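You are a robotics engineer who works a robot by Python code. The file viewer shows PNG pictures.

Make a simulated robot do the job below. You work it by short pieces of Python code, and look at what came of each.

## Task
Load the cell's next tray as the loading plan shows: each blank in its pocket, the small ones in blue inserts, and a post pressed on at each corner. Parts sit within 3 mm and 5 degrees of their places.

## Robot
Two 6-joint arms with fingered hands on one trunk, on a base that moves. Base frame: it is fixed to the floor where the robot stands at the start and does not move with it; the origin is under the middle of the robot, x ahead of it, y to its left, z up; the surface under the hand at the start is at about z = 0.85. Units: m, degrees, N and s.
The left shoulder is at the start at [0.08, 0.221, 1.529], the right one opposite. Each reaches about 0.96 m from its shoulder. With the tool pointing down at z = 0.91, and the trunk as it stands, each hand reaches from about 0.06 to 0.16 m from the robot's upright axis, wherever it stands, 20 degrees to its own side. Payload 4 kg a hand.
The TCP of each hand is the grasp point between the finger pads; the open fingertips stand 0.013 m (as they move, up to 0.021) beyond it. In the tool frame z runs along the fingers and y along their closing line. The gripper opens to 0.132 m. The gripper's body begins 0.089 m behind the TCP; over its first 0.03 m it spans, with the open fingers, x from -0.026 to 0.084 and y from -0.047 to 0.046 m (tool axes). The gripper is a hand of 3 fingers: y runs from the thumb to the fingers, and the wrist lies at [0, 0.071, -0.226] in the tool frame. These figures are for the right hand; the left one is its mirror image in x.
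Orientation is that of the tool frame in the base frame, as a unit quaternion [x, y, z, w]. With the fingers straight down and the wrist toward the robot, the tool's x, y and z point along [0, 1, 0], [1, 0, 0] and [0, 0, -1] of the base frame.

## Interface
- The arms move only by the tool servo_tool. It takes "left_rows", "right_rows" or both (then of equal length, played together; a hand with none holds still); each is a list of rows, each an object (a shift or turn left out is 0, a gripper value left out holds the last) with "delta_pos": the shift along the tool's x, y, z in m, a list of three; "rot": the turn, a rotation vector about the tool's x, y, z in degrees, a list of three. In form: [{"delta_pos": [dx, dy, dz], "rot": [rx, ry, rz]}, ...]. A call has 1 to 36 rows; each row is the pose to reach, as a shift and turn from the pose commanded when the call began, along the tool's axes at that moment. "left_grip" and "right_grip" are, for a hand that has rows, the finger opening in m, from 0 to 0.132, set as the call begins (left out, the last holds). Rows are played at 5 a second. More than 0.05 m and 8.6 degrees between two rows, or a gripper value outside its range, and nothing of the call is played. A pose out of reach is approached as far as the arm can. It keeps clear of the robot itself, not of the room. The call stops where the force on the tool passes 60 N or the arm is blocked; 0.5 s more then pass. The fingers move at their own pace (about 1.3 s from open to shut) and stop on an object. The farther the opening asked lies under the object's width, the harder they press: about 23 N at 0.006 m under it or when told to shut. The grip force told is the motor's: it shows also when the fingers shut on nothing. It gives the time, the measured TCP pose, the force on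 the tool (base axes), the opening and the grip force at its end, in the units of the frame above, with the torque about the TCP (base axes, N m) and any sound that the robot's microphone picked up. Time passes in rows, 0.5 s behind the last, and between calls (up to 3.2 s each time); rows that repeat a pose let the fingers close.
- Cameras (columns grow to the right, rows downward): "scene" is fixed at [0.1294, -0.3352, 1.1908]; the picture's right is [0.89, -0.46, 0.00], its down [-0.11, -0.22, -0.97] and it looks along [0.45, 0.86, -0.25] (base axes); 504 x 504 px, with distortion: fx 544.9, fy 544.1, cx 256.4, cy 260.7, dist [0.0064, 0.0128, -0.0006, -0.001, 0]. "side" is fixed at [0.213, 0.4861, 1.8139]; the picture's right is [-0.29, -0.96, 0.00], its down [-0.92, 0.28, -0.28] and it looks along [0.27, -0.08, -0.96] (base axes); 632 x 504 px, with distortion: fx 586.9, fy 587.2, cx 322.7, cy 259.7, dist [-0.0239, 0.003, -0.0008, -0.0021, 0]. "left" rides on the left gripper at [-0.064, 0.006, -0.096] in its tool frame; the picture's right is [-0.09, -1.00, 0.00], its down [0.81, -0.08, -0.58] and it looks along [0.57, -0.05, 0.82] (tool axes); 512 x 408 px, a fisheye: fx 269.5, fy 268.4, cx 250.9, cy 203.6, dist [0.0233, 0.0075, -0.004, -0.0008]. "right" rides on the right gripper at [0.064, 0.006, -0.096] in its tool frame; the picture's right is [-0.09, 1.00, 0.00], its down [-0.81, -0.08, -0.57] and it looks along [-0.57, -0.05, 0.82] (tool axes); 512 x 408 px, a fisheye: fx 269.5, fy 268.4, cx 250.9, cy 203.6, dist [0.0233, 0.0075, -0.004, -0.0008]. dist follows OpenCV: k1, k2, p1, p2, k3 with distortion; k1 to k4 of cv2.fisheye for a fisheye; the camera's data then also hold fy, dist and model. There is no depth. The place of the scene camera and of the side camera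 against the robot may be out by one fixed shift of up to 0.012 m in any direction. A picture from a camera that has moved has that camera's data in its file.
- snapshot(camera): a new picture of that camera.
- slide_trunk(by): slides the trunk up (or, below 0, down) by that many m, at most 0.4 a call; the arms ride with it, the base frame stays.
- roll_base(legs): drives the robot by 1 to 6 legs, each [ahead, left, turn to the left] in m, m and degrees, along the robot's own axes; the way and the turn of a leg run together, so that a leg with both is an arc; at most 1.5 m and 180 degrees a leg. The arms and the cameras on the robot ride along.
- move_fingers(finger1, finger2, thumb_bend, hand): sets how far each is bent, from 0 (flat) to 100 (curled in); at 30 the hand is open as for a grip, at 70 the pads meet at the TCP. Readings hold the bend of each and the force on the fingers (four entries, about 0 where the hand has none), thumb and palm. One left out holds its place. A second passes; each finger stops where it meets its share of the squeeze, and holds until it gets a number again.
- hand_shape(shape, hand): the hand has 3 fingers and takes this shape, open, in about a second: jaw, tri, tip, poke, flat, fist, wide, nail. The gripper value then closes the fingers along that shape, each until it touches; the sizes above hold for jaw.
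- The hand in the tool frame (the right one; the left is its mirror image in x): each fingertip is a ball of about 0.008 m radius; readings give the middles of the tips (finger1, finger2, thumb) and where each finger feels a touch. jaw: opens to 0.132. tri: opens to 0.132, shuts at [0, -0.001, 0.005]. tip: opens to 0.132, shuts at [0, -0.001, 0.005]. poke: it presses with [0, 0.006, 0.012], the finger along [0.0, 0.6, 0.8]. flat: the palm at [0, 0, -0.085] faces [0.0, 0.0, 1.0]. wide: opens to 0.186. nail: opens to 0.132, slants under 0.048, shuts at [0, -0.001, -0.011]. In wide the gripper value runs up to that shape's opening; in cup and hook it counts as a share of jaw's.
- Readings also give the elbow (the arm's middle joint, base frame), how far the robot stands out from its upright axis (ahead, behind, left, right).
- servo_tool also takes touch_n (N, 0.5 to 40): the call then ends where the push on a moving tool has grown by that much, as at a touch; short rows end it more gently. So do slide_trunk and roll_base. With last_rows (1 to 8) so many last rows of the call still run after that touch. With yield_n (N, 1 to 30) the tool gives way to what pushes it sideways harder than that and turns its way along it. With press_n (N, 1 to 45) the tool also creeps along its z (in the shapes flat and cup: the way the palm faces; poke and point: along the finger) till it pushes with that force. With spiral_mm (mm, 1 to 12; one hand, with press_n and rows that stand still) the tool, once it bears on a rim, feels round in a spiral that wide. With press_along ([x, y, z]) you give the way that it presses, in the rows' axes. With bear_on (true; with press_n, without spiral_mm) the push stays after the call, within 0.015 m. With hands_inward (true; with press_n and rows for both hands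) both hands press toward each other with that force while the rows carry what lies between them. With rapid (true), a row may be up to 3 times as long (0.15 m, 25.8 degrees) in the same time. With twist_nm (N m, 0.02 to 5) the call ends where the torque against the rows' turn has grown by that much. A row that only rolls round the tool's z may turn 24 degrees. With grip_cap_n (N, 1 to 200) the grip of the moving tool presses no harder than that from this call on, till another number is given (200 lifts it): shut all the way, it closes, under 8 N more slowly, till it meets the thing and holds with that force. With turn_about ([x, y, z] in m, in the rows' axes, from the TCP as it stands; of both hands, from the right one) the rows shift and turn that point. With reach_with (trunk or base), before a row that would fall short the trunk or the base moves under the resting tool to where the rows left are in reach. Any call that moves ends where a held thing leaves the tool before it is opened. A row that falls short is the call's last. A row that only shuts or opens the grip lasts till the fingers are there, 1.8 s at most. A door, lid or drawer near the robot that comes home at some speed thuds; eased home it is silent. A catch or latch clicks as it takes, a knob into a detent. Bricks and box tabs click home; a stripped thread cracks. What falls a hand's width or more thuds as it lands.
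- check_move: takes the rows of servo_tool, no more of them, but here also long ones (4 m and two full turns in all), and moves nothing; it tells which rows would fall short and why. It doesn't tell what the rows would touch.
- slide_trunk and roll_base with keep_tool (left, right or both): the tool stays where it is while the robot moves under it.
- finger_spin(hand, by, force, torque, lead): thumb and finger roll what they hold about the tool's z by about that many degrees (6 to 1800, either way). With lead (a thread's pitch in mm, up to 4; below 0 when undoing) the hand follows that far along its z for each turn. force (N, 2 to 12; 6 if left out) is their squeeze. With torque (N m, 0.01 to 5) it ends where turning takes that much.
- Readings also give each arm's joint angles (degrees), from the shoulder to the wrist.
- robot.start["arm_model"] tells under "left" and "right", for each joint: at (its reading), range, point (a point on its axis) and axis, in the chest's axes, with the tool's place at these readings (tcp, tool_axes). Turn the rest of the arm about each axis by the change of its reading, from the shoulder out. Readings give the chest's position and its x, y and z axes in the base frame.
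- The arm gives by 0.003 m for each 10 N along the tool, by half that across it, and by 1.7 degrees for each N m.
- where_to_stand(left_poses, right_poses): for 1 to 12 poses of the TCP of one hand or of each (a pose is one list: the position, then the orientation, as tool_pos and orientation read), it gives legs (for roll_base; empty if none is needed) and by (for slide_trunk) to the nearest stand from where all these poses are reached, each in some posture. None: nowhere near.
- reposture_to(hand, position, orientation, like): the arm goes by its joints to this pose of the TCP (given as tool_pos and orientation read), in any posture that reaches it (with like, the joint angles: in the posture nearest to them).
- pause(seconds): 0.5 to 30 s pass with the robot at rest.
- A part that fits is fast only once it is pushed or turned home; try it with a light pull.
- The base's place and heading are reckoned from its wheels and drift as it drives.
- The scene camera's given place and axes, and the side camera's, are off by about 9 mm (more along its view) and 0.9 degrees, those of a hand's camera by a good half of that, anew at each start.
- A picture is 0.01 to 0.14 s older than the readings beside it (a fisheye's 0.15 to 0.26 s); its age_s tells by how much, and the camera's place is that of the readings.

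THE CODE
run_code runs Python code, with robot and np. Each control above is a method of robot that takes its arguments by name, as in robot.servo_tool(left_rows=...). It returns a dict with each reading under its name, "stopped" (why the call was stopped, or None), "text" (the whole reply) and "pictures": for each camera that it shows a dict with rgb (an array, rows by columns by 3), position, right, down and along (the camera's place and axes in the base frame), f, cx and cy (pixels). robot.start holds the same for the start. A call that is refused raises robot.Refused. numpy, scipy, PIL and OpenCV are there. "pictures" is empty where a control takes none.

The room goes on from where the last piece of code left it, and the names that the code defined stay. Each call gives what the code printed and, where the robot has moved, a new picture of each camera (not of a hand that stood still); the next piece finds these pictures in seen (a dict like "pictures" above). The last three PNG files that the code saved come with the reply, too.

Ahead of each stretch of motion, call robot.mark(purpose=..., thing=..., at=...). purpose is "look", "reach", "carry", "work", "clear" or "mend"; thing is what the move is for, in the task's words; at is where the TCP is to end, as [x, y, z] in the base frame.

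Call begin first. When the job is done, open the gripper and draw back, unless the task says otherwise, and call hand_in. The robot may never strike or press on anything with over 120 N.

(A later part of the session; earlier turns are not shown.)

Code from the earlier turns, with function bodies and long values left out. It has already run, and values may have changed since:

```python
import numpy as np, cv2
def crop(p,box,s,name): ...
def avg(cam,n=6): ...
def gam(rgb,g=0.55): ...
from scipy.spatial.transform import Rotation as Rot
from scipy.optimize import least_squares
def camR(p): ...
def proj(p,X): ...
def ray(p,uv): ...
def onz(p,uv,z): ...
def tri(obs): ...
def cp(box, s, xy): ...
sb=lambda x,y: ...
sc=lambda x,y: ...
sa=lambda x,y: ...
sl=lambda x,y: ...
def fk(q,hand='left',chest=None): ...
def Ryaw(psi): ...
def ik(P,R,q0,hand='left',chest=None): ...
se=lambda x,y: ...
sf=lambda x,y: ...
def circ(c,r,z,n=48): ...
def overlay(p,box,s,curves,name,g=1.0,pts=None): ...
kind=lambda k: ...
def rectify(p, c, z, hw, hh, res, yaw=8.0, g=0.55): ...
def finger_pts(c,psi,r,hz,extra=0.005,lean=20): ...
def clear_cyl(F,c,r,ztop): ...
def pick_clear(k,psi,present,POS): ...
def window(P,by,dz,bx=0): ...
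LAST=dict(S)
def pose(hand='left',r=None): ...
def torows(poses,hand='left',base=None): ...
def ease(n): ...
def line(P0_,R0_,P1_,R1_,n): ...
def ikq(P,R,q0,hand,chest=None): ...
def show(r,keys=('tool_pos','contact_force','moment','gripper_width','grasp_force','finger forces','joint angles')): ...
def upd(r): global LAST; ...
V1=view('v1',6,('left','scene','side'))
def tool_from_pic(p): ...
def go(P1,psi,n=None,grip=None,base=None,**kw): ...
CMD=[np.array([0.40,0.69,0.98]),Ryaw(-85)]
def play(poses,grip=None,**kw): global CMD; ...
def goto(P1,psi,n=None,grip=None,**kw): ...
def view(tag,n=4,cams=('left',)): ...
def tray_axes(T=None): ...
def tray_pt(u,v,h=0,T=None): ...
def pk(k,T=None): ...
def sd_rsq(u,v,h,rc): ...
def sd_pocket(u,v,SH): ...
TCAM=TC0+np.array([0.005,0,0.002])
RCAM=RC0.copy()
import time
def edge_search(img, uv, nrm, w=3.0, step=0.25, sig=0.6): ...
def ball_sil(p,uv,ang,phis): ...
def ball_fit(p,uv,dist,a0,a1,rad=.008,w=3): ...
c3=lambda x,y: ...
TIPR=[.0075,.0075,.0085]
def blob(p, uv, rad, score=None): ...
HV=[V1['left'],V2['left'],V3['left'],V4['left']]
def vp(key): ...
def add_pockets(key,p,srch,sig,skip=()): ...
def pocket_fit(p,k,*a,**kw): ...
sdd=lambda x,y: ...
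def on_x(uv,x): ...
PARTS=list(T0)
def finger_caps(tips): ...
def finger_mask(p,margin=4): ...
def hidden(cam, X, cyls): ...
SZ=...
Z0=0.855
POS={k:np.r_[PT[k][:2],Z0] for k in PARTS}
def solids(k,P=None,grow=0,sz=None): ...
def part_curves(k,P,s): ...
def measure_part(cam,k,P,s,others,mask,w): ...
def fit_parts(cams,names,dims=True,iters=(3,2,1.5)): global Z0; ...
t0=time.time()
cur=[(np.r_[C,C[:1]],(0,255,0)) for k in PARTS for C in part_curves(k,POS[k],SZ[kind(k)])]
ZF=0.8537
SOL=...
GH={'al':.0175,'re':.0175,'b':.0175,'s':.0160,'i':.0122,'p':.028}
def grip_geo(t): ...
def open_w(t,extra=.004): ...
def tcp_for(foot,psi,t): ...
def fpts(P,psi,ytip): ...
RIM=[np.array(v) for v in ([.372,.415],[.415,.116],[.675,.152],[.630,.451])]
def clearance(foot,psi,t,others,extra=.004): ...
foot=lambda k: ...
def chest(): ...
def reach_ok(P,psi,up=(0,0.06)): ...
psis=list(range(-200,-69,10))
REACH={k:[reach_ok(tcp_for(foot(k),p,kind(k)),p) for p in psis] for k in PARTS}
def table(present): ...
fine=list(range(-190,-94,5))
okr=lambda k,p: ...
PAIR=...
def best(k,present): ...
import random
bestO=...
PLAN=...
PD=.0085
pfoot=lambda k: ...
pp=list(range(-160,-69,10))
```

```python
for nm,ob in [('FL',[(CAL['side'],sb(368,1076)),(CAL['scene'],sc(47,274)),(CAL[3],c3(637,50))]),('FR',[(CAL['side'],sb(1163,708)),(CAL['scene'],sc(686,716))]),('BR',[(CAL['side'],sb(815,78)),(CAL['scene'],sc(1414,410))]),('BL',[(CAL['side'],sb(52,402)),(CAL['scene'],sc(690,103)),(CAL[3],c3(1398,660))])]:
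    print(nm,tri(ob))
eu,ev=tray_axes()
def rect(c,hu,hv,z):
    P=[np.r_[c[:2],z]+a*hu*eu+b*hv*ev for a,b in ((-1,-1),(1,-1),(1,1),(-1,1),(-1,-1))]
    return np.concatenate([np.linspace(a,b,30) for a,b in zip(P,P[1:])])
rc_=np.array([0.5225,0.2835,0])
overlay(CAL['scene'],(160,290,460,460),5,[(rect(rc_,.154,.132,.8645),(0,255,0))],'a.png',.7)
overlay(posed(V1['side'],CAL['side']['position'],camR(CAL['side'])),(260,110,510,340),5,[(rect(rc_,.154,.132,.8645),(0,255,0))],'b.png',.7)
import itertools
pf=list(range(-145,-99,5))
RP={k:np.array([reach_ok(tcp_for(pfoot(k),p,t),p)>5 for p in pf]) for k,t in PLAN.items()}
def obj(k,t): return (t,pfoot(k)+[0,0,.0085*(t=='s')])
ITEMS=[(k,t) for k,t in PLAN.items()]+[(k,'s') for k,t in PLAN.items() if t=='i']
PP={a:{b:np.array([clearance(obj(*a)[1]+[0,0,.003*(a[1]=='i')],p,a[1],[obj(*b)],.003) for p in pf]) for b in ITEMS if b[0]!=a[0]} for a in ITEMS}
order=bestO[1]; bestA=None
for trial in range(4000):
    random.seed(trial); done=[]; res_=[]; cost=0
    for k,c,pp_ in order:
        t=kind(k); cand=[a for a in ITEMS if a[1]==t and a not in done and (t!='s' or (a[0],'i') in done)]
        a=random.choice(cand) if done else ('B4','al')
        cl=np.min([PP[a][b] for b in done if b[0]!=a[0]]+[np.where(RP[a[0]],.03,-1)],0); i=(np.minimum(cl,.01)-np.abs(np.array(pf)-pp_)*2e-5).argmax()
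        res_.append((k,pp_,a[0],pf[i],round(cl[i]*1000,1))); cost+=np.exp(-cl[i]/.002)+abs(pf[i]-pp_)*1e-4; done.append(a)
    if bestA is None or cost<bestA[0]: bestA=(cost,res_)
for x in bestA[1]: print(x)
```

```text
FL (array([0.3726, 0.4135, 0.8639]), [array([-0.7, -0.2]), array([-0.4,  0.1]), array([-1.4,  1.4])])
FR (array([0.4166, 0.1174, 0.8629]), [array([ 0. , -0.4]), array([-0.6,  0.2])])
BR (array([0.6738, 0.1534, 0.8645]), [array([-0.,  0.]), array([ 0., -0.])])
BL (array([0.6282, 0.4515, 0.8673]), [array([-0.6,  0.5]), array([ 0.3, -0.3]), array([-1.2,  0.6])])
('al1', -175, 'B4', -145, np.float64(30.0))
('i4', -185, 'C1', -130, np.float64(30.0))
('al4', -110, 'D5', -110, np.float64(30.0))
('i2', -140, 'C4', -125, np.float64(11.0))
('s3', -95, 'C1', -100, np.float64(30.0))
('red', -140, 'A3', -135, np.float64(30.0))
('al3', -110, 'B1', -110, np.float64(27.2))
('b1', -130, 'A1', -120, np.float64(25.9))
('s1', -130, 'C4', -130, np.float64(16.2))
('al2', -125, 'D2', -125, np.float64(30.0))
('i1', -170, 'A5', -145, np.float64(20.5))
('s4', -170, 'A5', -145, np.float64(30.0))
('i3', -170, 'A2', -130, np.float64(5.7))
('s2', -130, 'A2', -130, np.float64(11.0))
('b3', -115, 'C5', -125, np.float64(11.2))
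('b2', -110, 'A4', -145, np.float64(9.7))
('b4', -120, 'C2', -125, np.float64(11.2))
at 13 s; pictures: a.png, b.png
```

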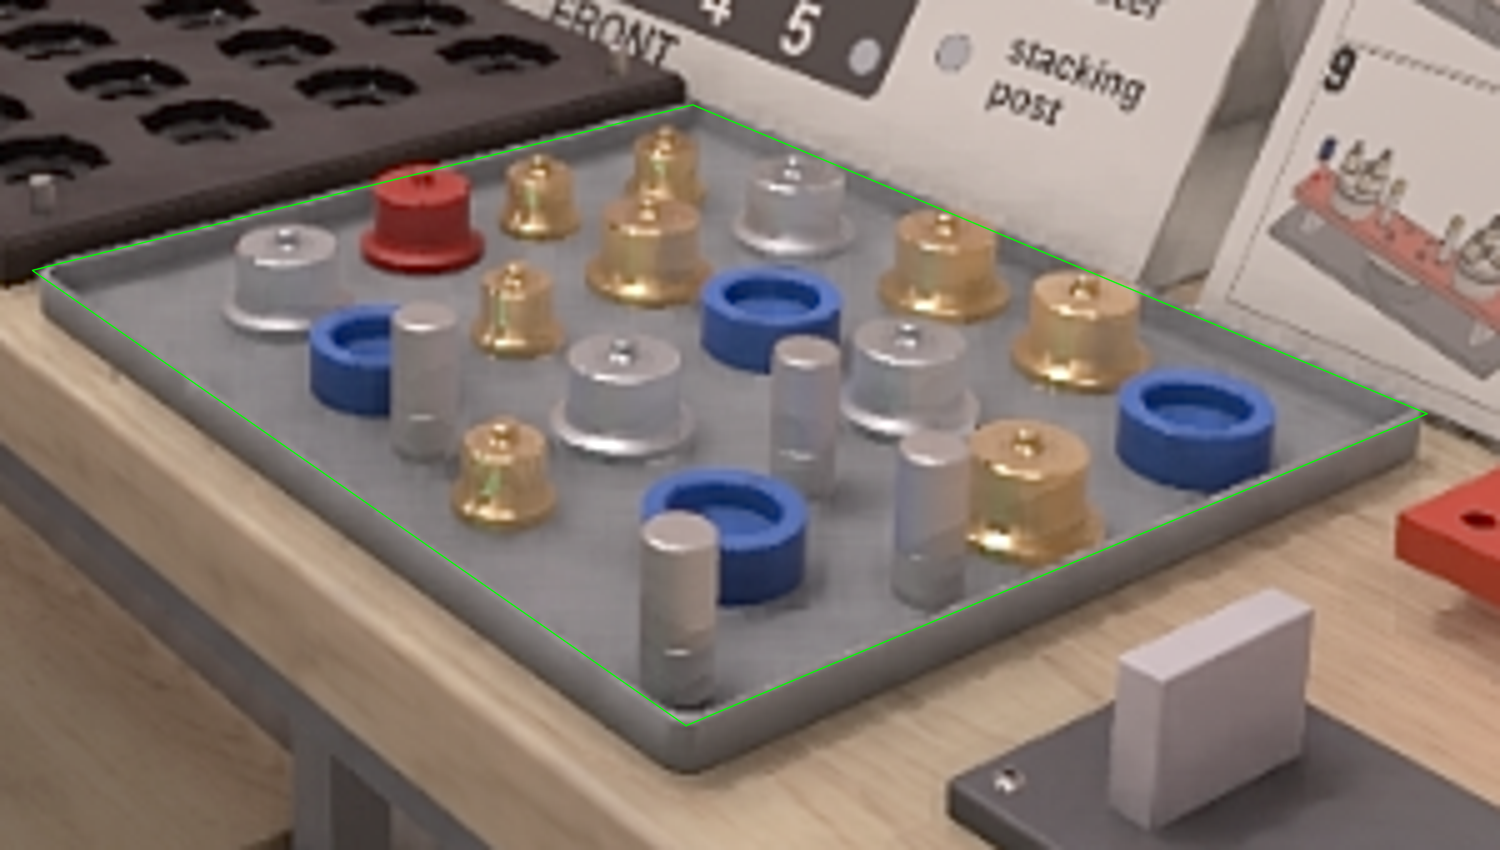

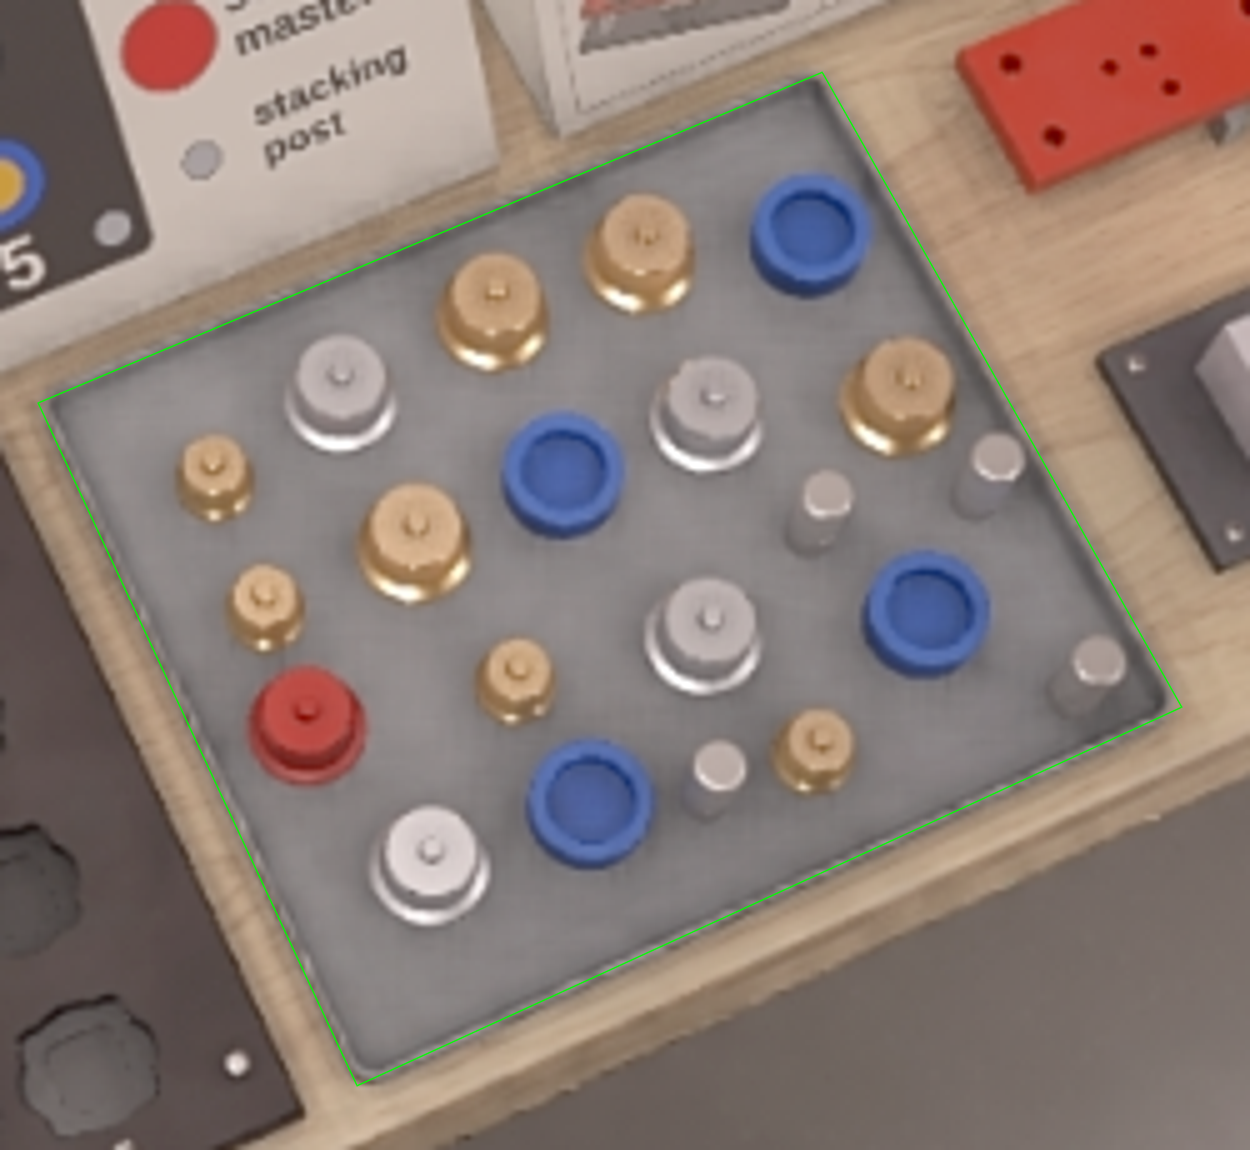

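```python
RIM=[(np.r_[rc_[:2],0]+a*.1525*eu+b*.1305*ev)[:2] for a,b in ((-1,-1),(1,-1),(1,1),(-1,1))]
SEQ=bestA[1]
CMD[0]=HV[3]['est'][0].copy()
def hold(grip=None,n=1,**kw):
    return play([(CMD[0],CMD[1])]*n,grip,**kw)
k='al1'; psi=-143; t=kind(k); Pg=tcp_for(foot(k),psi,t); print(Pg,CMD[0])
robot.mark(purpose='reach',thing='aluminium blank',at=Pg.tolist())
r=goto(Pg,psi,n=6,grip=open_w(t))
G1=view('g1',3,('left',))
r=hold(0.0,grip_cap_n=15); print(r['left_fingertips'],r['text'][-300:])
G2=view('g2',4,('left','scene'))
crop(gam(G1['left']['rgb'],.7),(130,80,380,280),5,'a.png'); crop(gam(G2['left']['rgb'],.7),(130,80,380,280),5,'b.png'); crop(gam(G2['scene']['rgb'],.7),(160,280,280,380),9,'c.png')
```

```text
[0.4368 0.3732 0.8762] [0.4341 0.3718 0.9231]
t 14.9 stopped: None | psi -143.49 tilt [-0.82 -0.1 ] {'tool_pos': [0.4372, 0.373, 0.8887], 'contact_force': [-6.2, 0.2, 28.0], 'moment': [0.0, 0.75, -0.04], 'gripper_width': 0.0352, 'grasp_force': 0.1, 'finger forces': [27.6, 0.0, 0.0, 0.1, 0.0, 0.1], 'joint angles': [-15.7, -9.8, 0.0, 99.5, -33.0, -67.2, -121.1]}
   >> left joints allow a turn about the tool's z of: [40.0, -80.0]
t 16.8 stopped: None | psi -143.13 tilt [-0.51  0.  ] {'tool_pos': [0.4369, 0.3719, 0.8863], 'contact_force': [-3.2, -1.7, 21.7], 'moment': [0.06, 0.42, 0.06], 'gripper_width': 0.0007, 'grasp_force': 0.0, 'finger forces': [19.7, 0.0, 0.1, 0.0, 0.0, 0.0], 'joint angles': [-15.9, -9.8, 0.0, 99.4, -33.5, -67.0, -120.4]}
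   >> left joints allow a turn about the tool's z of: [40.0, -80.0]
[[-0.012, 0.0127, 0.0], [0.0119, 0.0048, 0.0059], [-0.0003, -0.0061, 0.0039]] nts allow a turn about the tool's z of: [40.0, -80.0]
trunk travel left (down, up): [-0.782, 0.058]
robot x, y, heading: [0.0027, 0.1973, 0.0]
stands out: [0.73, 0.29, 0.307, 0.501]
chest position: [0.0003, 0.1934, 1.5291]
chest axes: [[1.0, 0.0023, 0.0], [-0.0023, 1.0, 0.0015], [0.0, -0.0015, 1.0]]
at 17 s; pictures: scene, left, side, a.png, b.png, c.png
```

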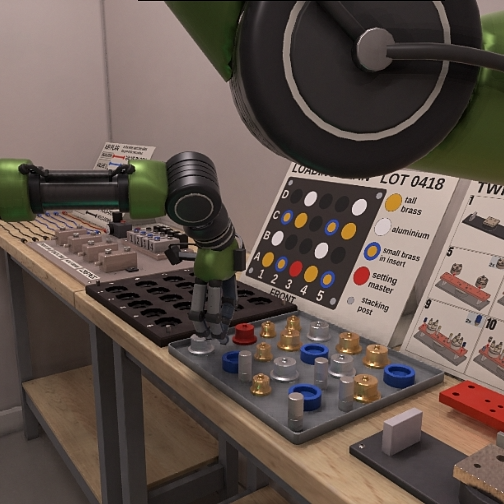

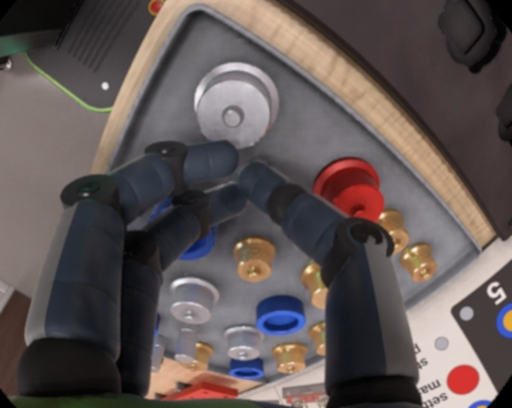

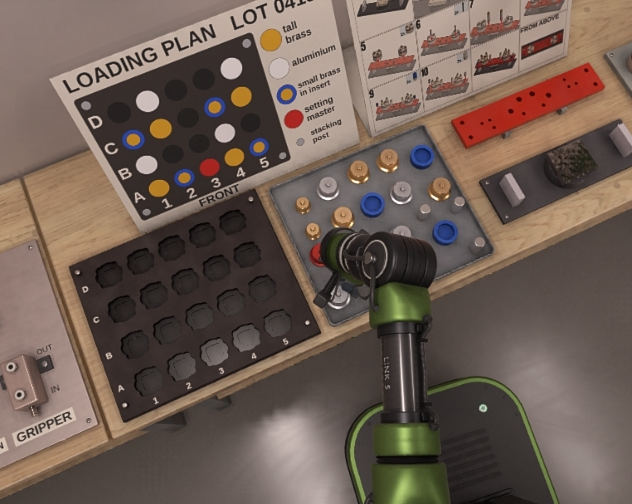

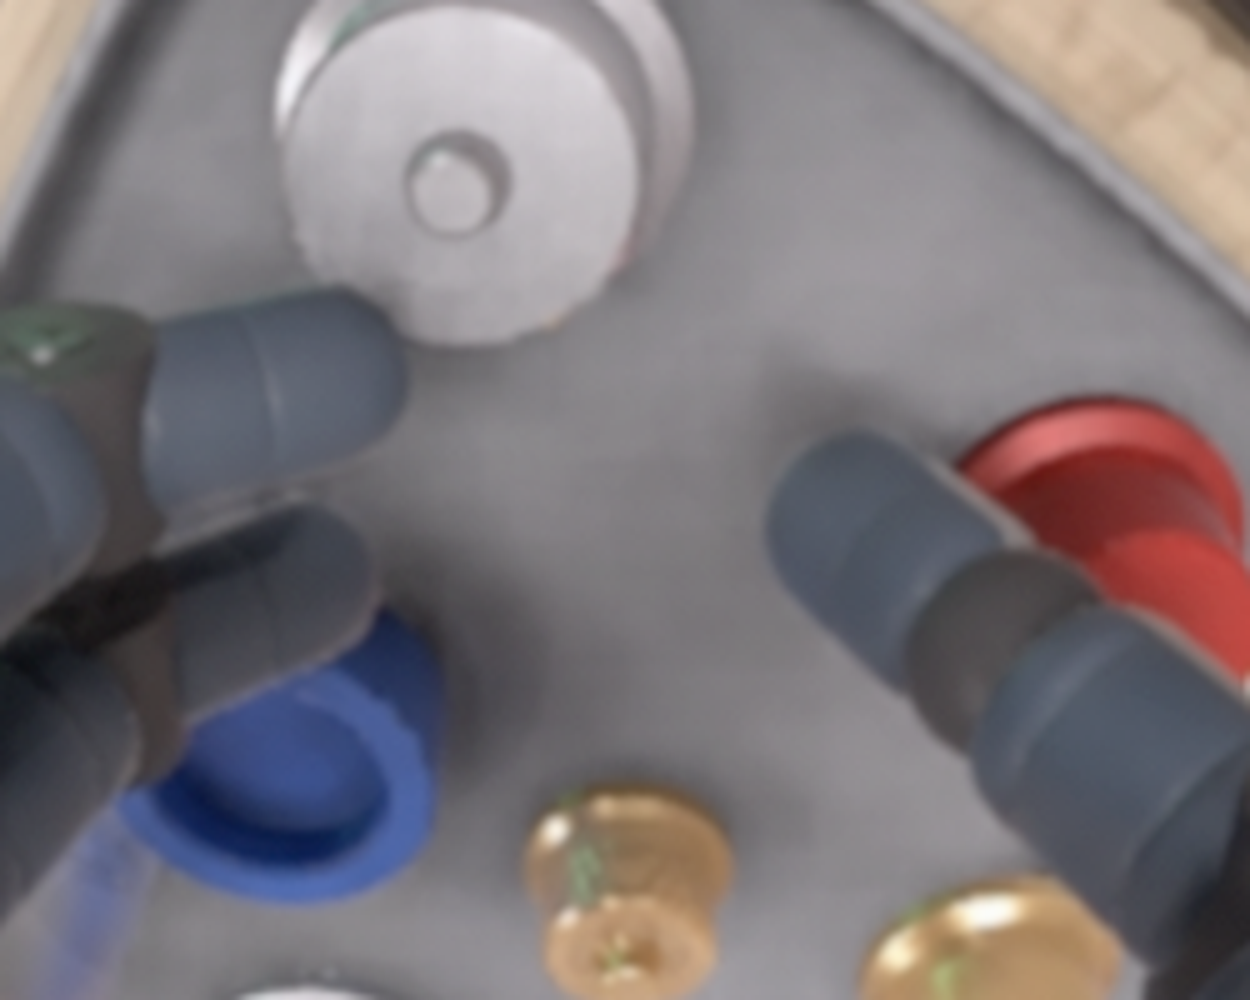

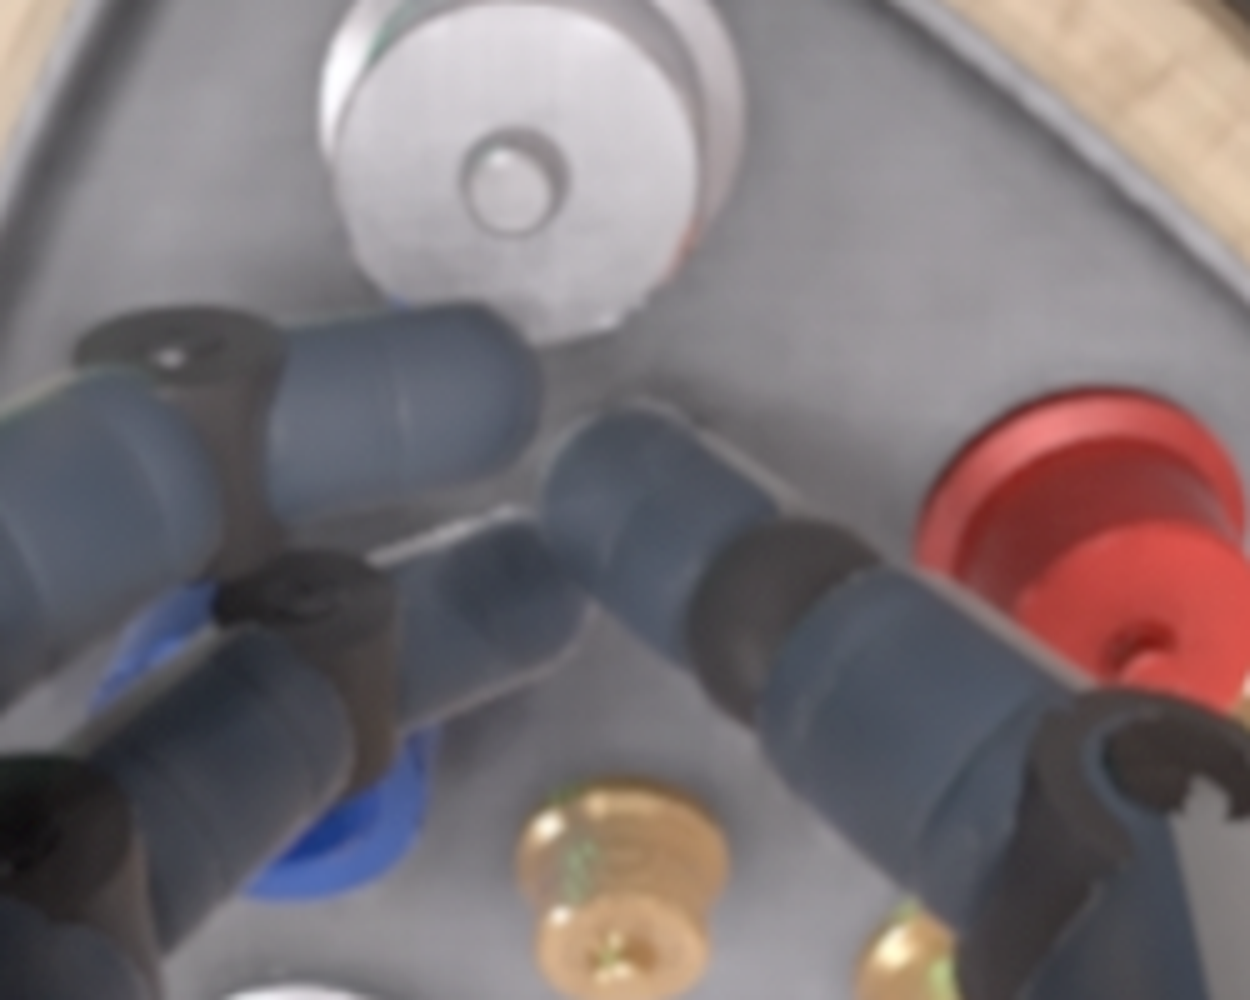

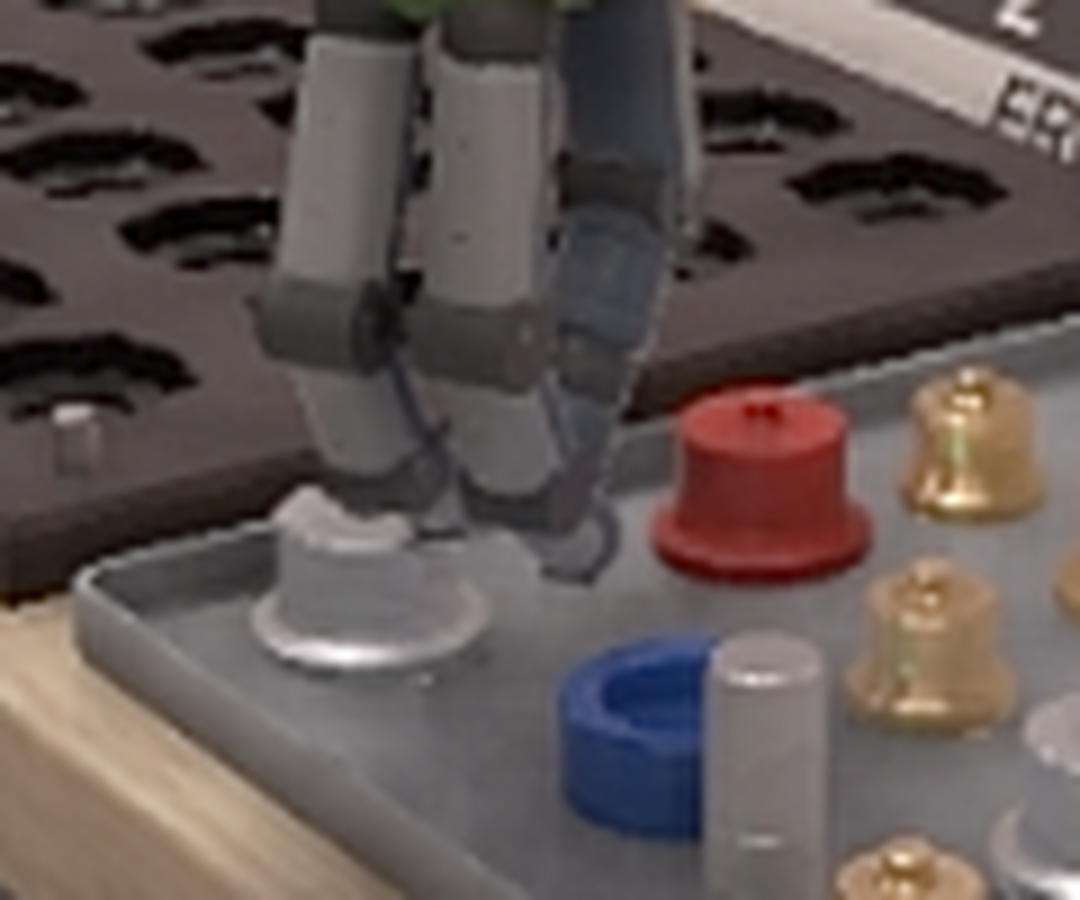

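```python
PRESENT=list(PARTS)
def prior_tool(p):
    Pc,Rc=tool_from_pic(p); Pr,Rr=p['tool']; return (Pc+Pr)/2,Rot.from_matrix([Rc,Rr]).mean().as_matrix()
def cam_at(p,P,R): return posed(p,P+R@TCAM,R@RCAM)
def loc_parts(p,names,extra_mask=None,iters=(4,2.5,1.5),start=None):
    P0_,R0_=prior_tool(p); P,R=start or (P0_,R0_); m=finger_mask(p)
    if extra_mask is not None: m=m|extra_mask
    x=np.r_[P-P0_,Rot.from_matrix(R@R0_.T).as_rotvec()]
    for w in iters:
        c=cam_at(p,P,R); X=[];Q=[];NN=[];WT=[]
        for k in names:
            if np.linalg.norm((POS[k]-c['position'])[:2])>.22: continue
            oth=[s for j in PRESENT if j!=k and np.linalg.norm(POS[j]-POS[k])<.1 for s in solids(j,grow=.0015)]
            cs=part_curves(k,POS[k],SZ[kind(k)])
            for j,idx,q,N,wt in measure_part(c,k,POS[k],SZ[kind(k)],oth,m,w): X.append(cs[j][idx]);Q.append(q);NN.append(N);WT.append(wt)
        X,Q,NN,WT=map(np.concatenate,(X,Q,NN,WT))
        def res(x): return np.r_[((proj(cam_at(p,P0_+x[:3],rv(x[3:])@R0_),X)-Q)*NN).sum(1)*WT/1.0,x[:3]/.001,x[3:]/.0012]
        s=least_squares(res,x,loss='cauchy',x_scale=.001); x=s.x; P,R=P0_+x[:3],rv(x[3:])@R0_
    return P,R,len(X),np.median(np.abs(s.fun))
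def fit_one(cams,k,P,free_z=False,iters=(4,2.5,1.5),others=None,masks=None):
    P=np.array(P,float); sz=SZ[kind(k)]; masks=masks or [finger_mask(c) for c in cams]
    oth=others if others is not None else [s for j in PRESENT if j!=k and np.linalg.norm(POS[j]-P)<.1 for s in solids(j,grow=.0015)]
    for w in iters:
        M=[(c,measure_part(c,k,P,sz,oth,m,w if c['model']=='fisheye' else .7*w)) for c,m in zip(cams,masks)]
        def res(x):
            cs=part_curves(k,P+x*[1,1,free_z],sz)
            return np.concatenate([x/.01]+[((proj(c,cs[j][idx])-q)*N).sum(1)*wt/.5 for c,ms in M for j,idx,q,N,wt in ms if len(idx)])
        s=least_squares(res,np.zeros(3),loss='cauchy',x_scale=.001); P=P+s.x*[1,1,free_z]
    return P,len(s.fun)-3,np.median(np.abs(s.fun))*.5
def fixed(p): c=CAL[p['cam']]; return posed(p,c['position'],camR(c))
def curves(names): return [(np.r_[C,C[:1]],(0,255,0)) for k in names for C in part_curves(k,POS[k],SZ[kind(k)])]
p=G2['left']; oth=[k for k in PRESENT if k!='al1']
P,R,n,e=loc_parts(p,oth); print(P,prior_tool(p)[0],n,e); c=cam_at(p,P,R)
g=onz(c,cp((130,80),5,(510,192)),0.881)[0]; g[2]=Z0
Pn,n,e=fit_one([c],'al1',g); print('al1 now',Pn,n,e,'moved',Pn-POS['al1']); POS['al1']=Pn
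GS=view('g2',4,('side','scene'))
overlay(c,(100,40,460,400),4,curves(PRESENT),'a.png',.7)
overlay(fixed(GS['scene']),(175,305,425,440),6,curves(PRESENT),'b.png',.7)
oth=[(kind(j),foot(j)) for j in PRESENT if j!='al1']
print([(p_,round(clearance(foot('al1'),p_,'al',oth,.005)*1000,1)) for p_ in range(-180,-99,10)])
```

```text
[0.438  0.3728 0.8865] [0.4375 0.3719 0.8864] 476 0.32893736691717035
al1 now [0.4154 0.39   0.8568] 58 0.40433459680327205 moved [-0.0198  0.018   0.    ]
[(-180, np.float64(4.6)), (-170, np.float64(5.4)), (-160, np.float64(4.3)), (-150, np.float64(3.8)), (-140, np.float64(4.0)), (-130, np.float64(3.6)), (-120, np.float64(0.8)), (-110, np.float64(-1.1)), (-100, np.float64(-2.0))]
at 17 s; pictures: a.png, b.png
```

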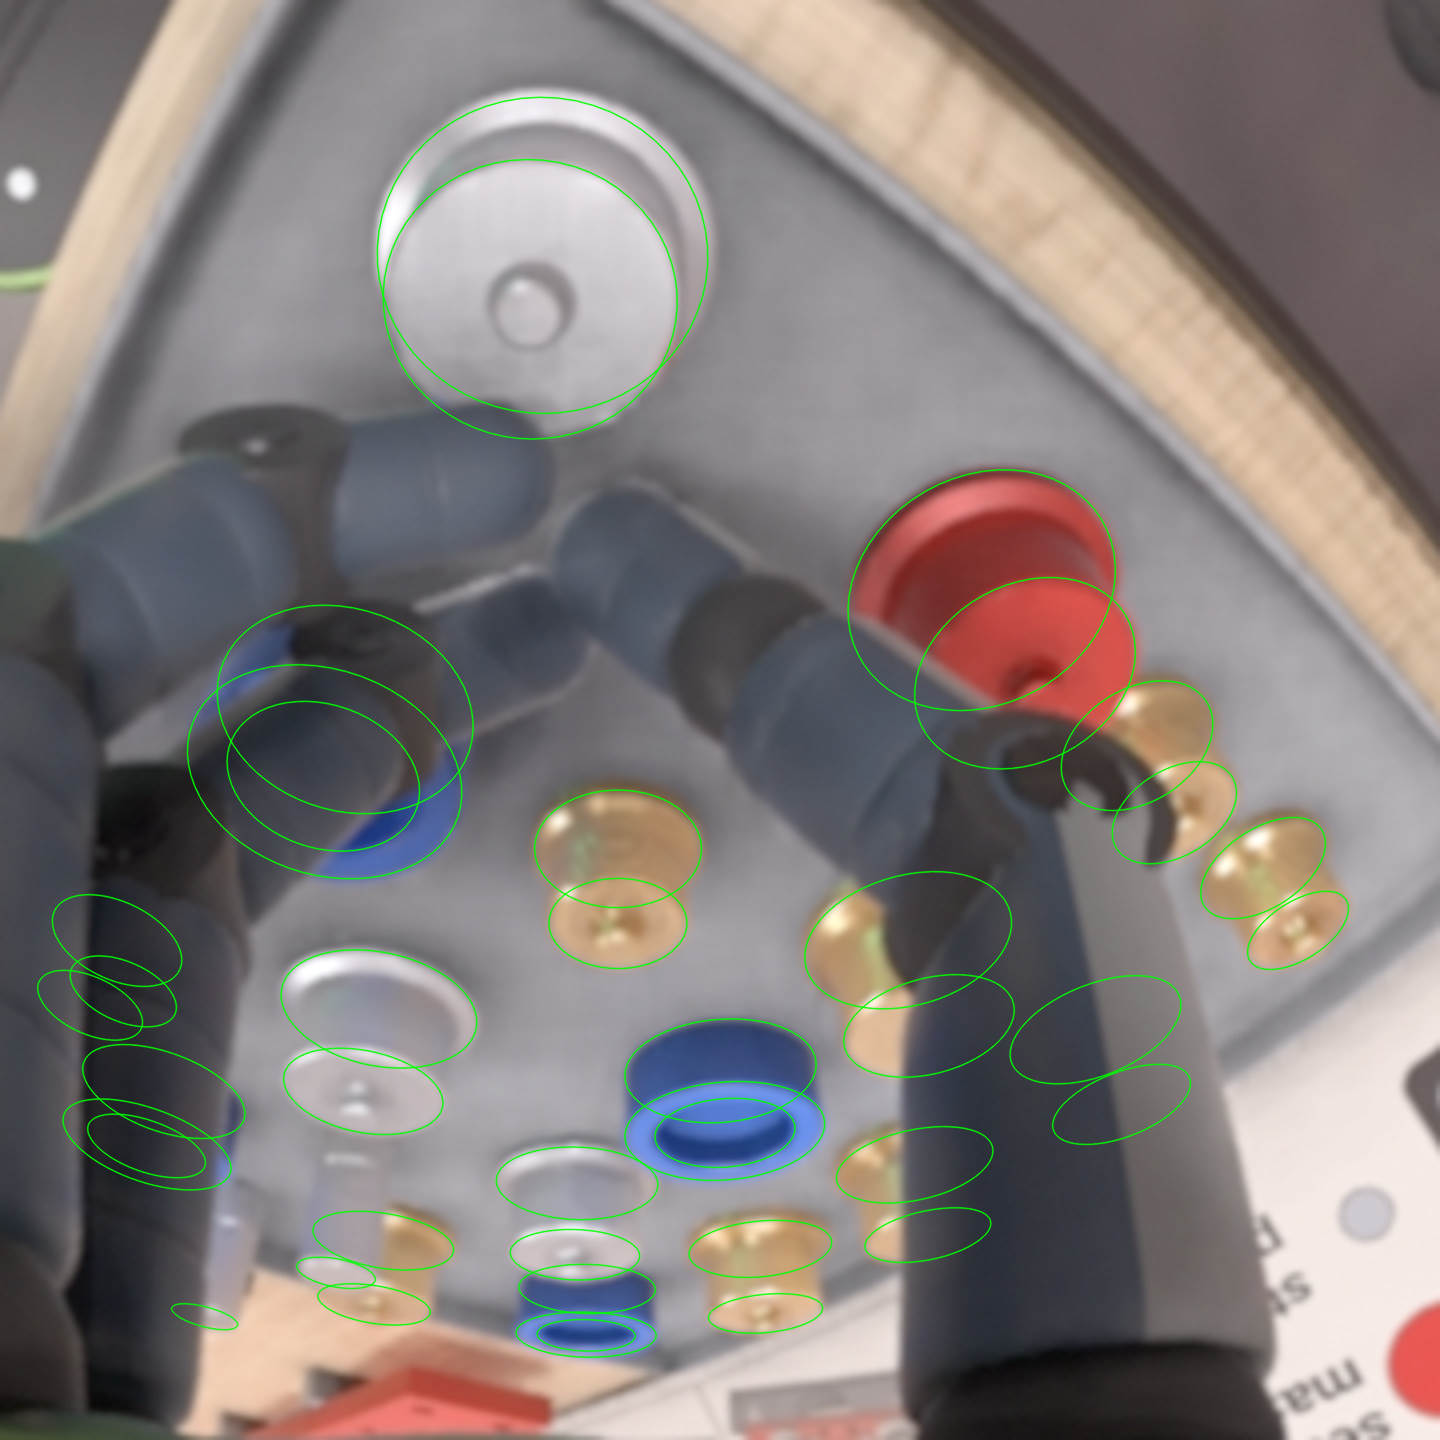

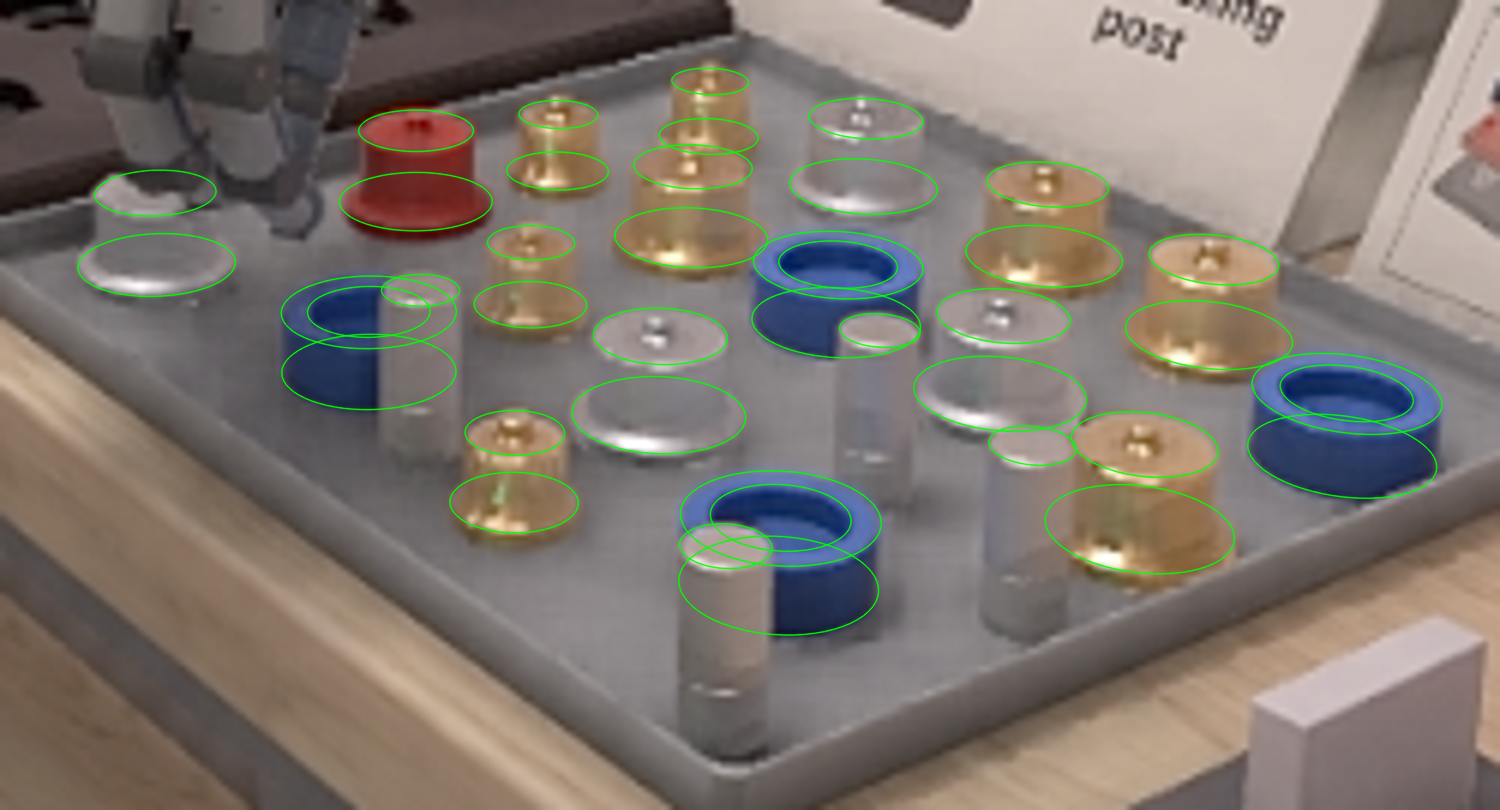

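```python
psi=-145; Pg=tcp_for(foot('al1'),psi,'al')
robot.mark(purpose='mend',thing='aluminium blank that shifted',at=[Pg[0],Pg[1],0.905])
r=goto([CMD[0][0],CMD[0][1],0.902],-143,n=3)
r=goto([Pg[0],Pg[1],0.905],psi,n=3,grip=0.037)
def look_pick(k,tag=None,guess=None,save=True):
    p=view(tag or 'h_'+k,3)['left']
    P,R,n,e=loc_parts(p,[j for j in PRESENT if j!=k] if len(PRESENT)>5 else PRESENT); c=cam_at(p,P,R); p['est']=(P,R)
    Pn,n2,e2=fit_one([c],k,POS[k] if guess is None else guess)
    print('loc-cmd',((P-CMD[0])*1000).round(1),'loc-prior',((P-prior_tool(p)[0])*1000).round(1),'n',n,'e %.2f'%e,'|',k,'shift',((Pn-POS[k])*1000).round(1),'n',n2,'e %.2f'%e2)
    old=POS[k]; POS[k]=Pn; CMD[0]=P.copy()
    if save: overlay(c,(110,50,390,300),4,curves(PRESENT),'a.png',.7)
    return Pn-old,n2,e2
look_pick('al1')
```

```text
t 18.4 stopped: None | psi -143.23 tilt [-0.2  0.1] {'tool_pos': [0.4374, 0.3741, 0.9033], 'contact_force': [0.8, -0.5, 0.2], 'moment': [-0.01, -0.01, -0.04], 'gripper_width': 0.0, 'grasp_force': 14.6, 'finger forces': [0.1, 0.0, 0.0, 0.1, 0.1, 0.1], 'joint angles': [-16.0, -10.5, 0.0, 103.0, -33.2, -69.2, -121.8]}
   >> left joints allow a turn about the tool's z of: [30.0, -70.0]
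t 19.7 stopped: None | psi -144.92 tilt [-0.2   0.11] {'tool_pos': [0.4175, 0.3938, 0.9064], 'contact_force': [0.7, 0.8, -0.7], 'moment': [0.02, -0.04, -0.02], 'gripper_width': 0.0368, 'grasp_force': 0.0, 'finger forces': [0.0, 0.1, 0.0, 0.0, 0.0, 0.0], 'joint angles': [-13.4, -14.4, 0.0, 106.9, -31.5, -66.9, -125.7]}
   >> left joints allow a turn about the tool's z of: [30.0, -70.0]
loc-cmd [0.6 1.9 2.1] loc-prior [ 0.2  0.3 -0.5] n 514 e 0.35 | al1 shift [1.  1.7 0. ] n 86 e 0.32
at 20 s; pictures: scene, left, side, a.png
```

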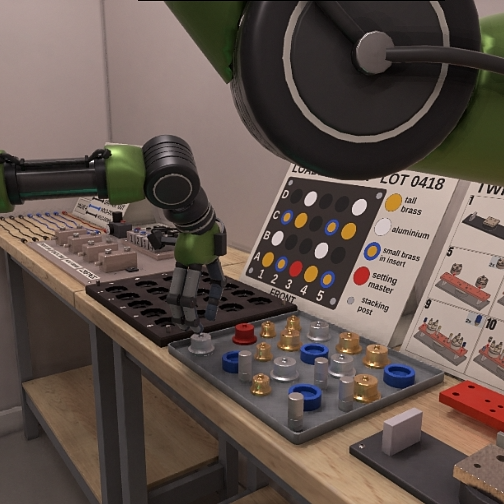

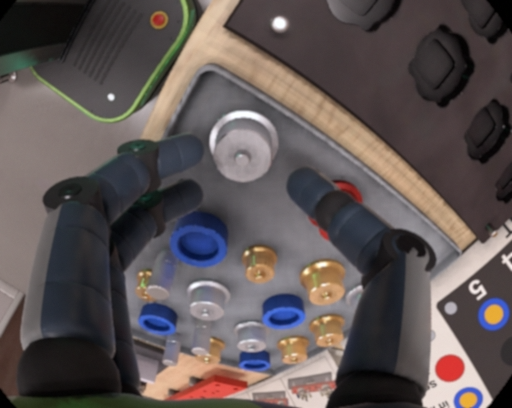

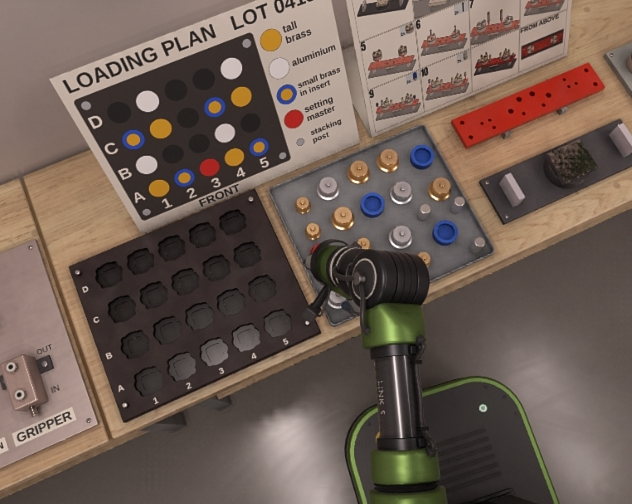

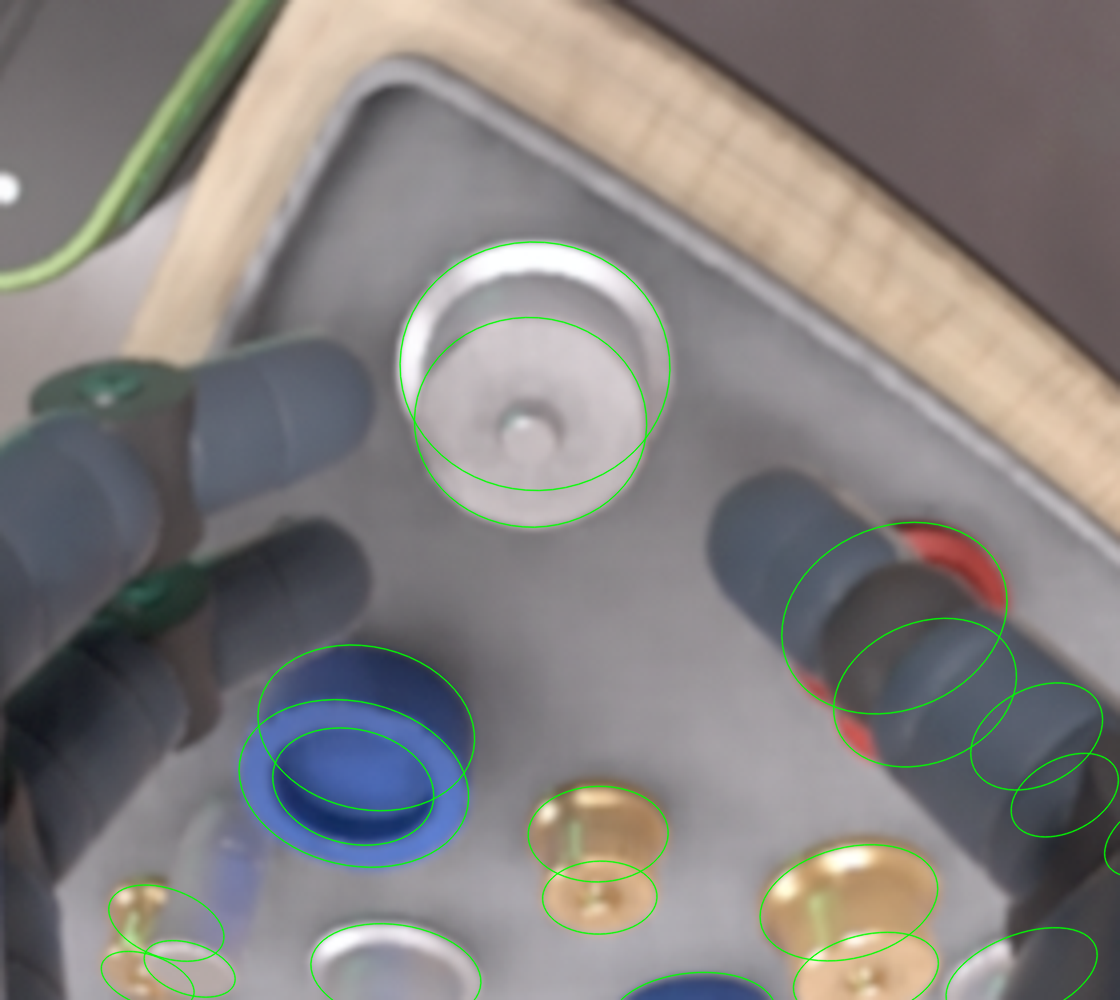

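```python
def descend_grip(k,psi,gh=0.0,cap=15,thing=None,purpose='reach',force_close=False):
    t=kind(k); Pg=tcp_for(foot(k),psi,t)+[0,0,gh]
    if thing: robot.mark(purpose=purpose,thing=thing,at=Pg.tolist())
    d=CMD[0][2]-Pg[2]; n=max(3,int(np.ceil(d/.005)))
    ps=[]
    for i in range(1,n+1):
        f=min(1,i/2); P=CMD[0]+(Pg-CMD[0])*[f,f,i/n]; ps.append((P,Ryaw(psi)))
    r=play(ps,touch_n=3)
    if r['stopped']: print('STOPPED'); return False
    return close_on(k,cap,force_close)
def close_on(k,cap=15,force_close=False):
    p=view('g_'+k,2)['left']; P,R,n,e=loc_parts(p,PRESENT); c=cam_at(p,P,R)
    Pn,n2,e2=fit_one([c],k,POS[k]); rel=R.T@(Pn-P)
    print('at grip: loc-cmd',((P-CMD[0])*1000).round(1),'part in tool',(rel*1000).round(1),'n',n2,'e %.2f'%e2)
    overlay(c,(130,80,380,280),4,curves(PRESENT),'a.png',.7)
    if not force_close and (np.hypot(rel[0],rel[1]-grip_geo(kind(k))[0])>.003 or e2>.5 or n2<20): print('NOT CLOSING'); return False
    CMD[0]=P.copy()
    r=hold(0.0,grip_cap_n=cap); print('tips',r['left_fingertips'])
    global HELD
    HELD={'k':k,'rel':rel.copy(),'P':P.copy()}
    return True
ok=descend_grip('al1',-145,thing='aluminium blank',purpose='mend')
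G2=view('g2',4,('left','scene'))
crop(gam(G2['left']['rgb'],.7),(130,80,380,280),5,'b.png'); crop(gam(G2['scene']['rgb'],.7),(160,280,280,380),9,'c.png')
```

```text
t 21.6 stopped: None | psi -144.92 tilt [-0.2   0.11] {'tool_pos': [0.4171, 0.3917, 0.8759], 'contact_force': [-0.3, 0.3, -0.3], 'moment': [-0.01, 0.03, 0.0], 'gripper_width': 0.0368, 'grasp_force': 0.1, 'finger forces': [0.0, 0.1, 0.0, 0.0, 0.1, 0.0], 'joint angles': [-13.4, -14.0, 0.0, 101.3, -32.9, -62.6, -122.7]}
   >> left joints allow a turn about the tool's z of: [30.0, -80.0]
at grip: loc-cmd [-0.9 -0.1 -0.2] part in tool [ 0.4  1.2 19.3] n 80 e 0.35
t 22.9 stopped: None | psi -144.92 tilt [-0.2   0.11] {'tool_pos': [0.4172, 0.3918, 0.8757], 'contact_force': [0.2, -0.4, 0.0], 'moment': [0.0, 0.01, -0.02], 'gripper_width': 0.0239, 'grasp_force': 10.9, 'finger forces': [5.3, 5.4, 0.0, 0.0, 10.5, 0.0], 'joint angles': [-13.4, -14.0, 0.0, 101.3, -32.9, -62.6, -122.7]}
   >> left joints allow a turn about the tool's z of: [30.0, -80.0]
tips [[-0.0117, 0.0183, 0.0048], [0.0122, 0.0192, 0.0051], [0.0003, -0.0203, 0.0034]]
at 23 s; pictures: scene, left, side, a.png, b.png, c.png
```

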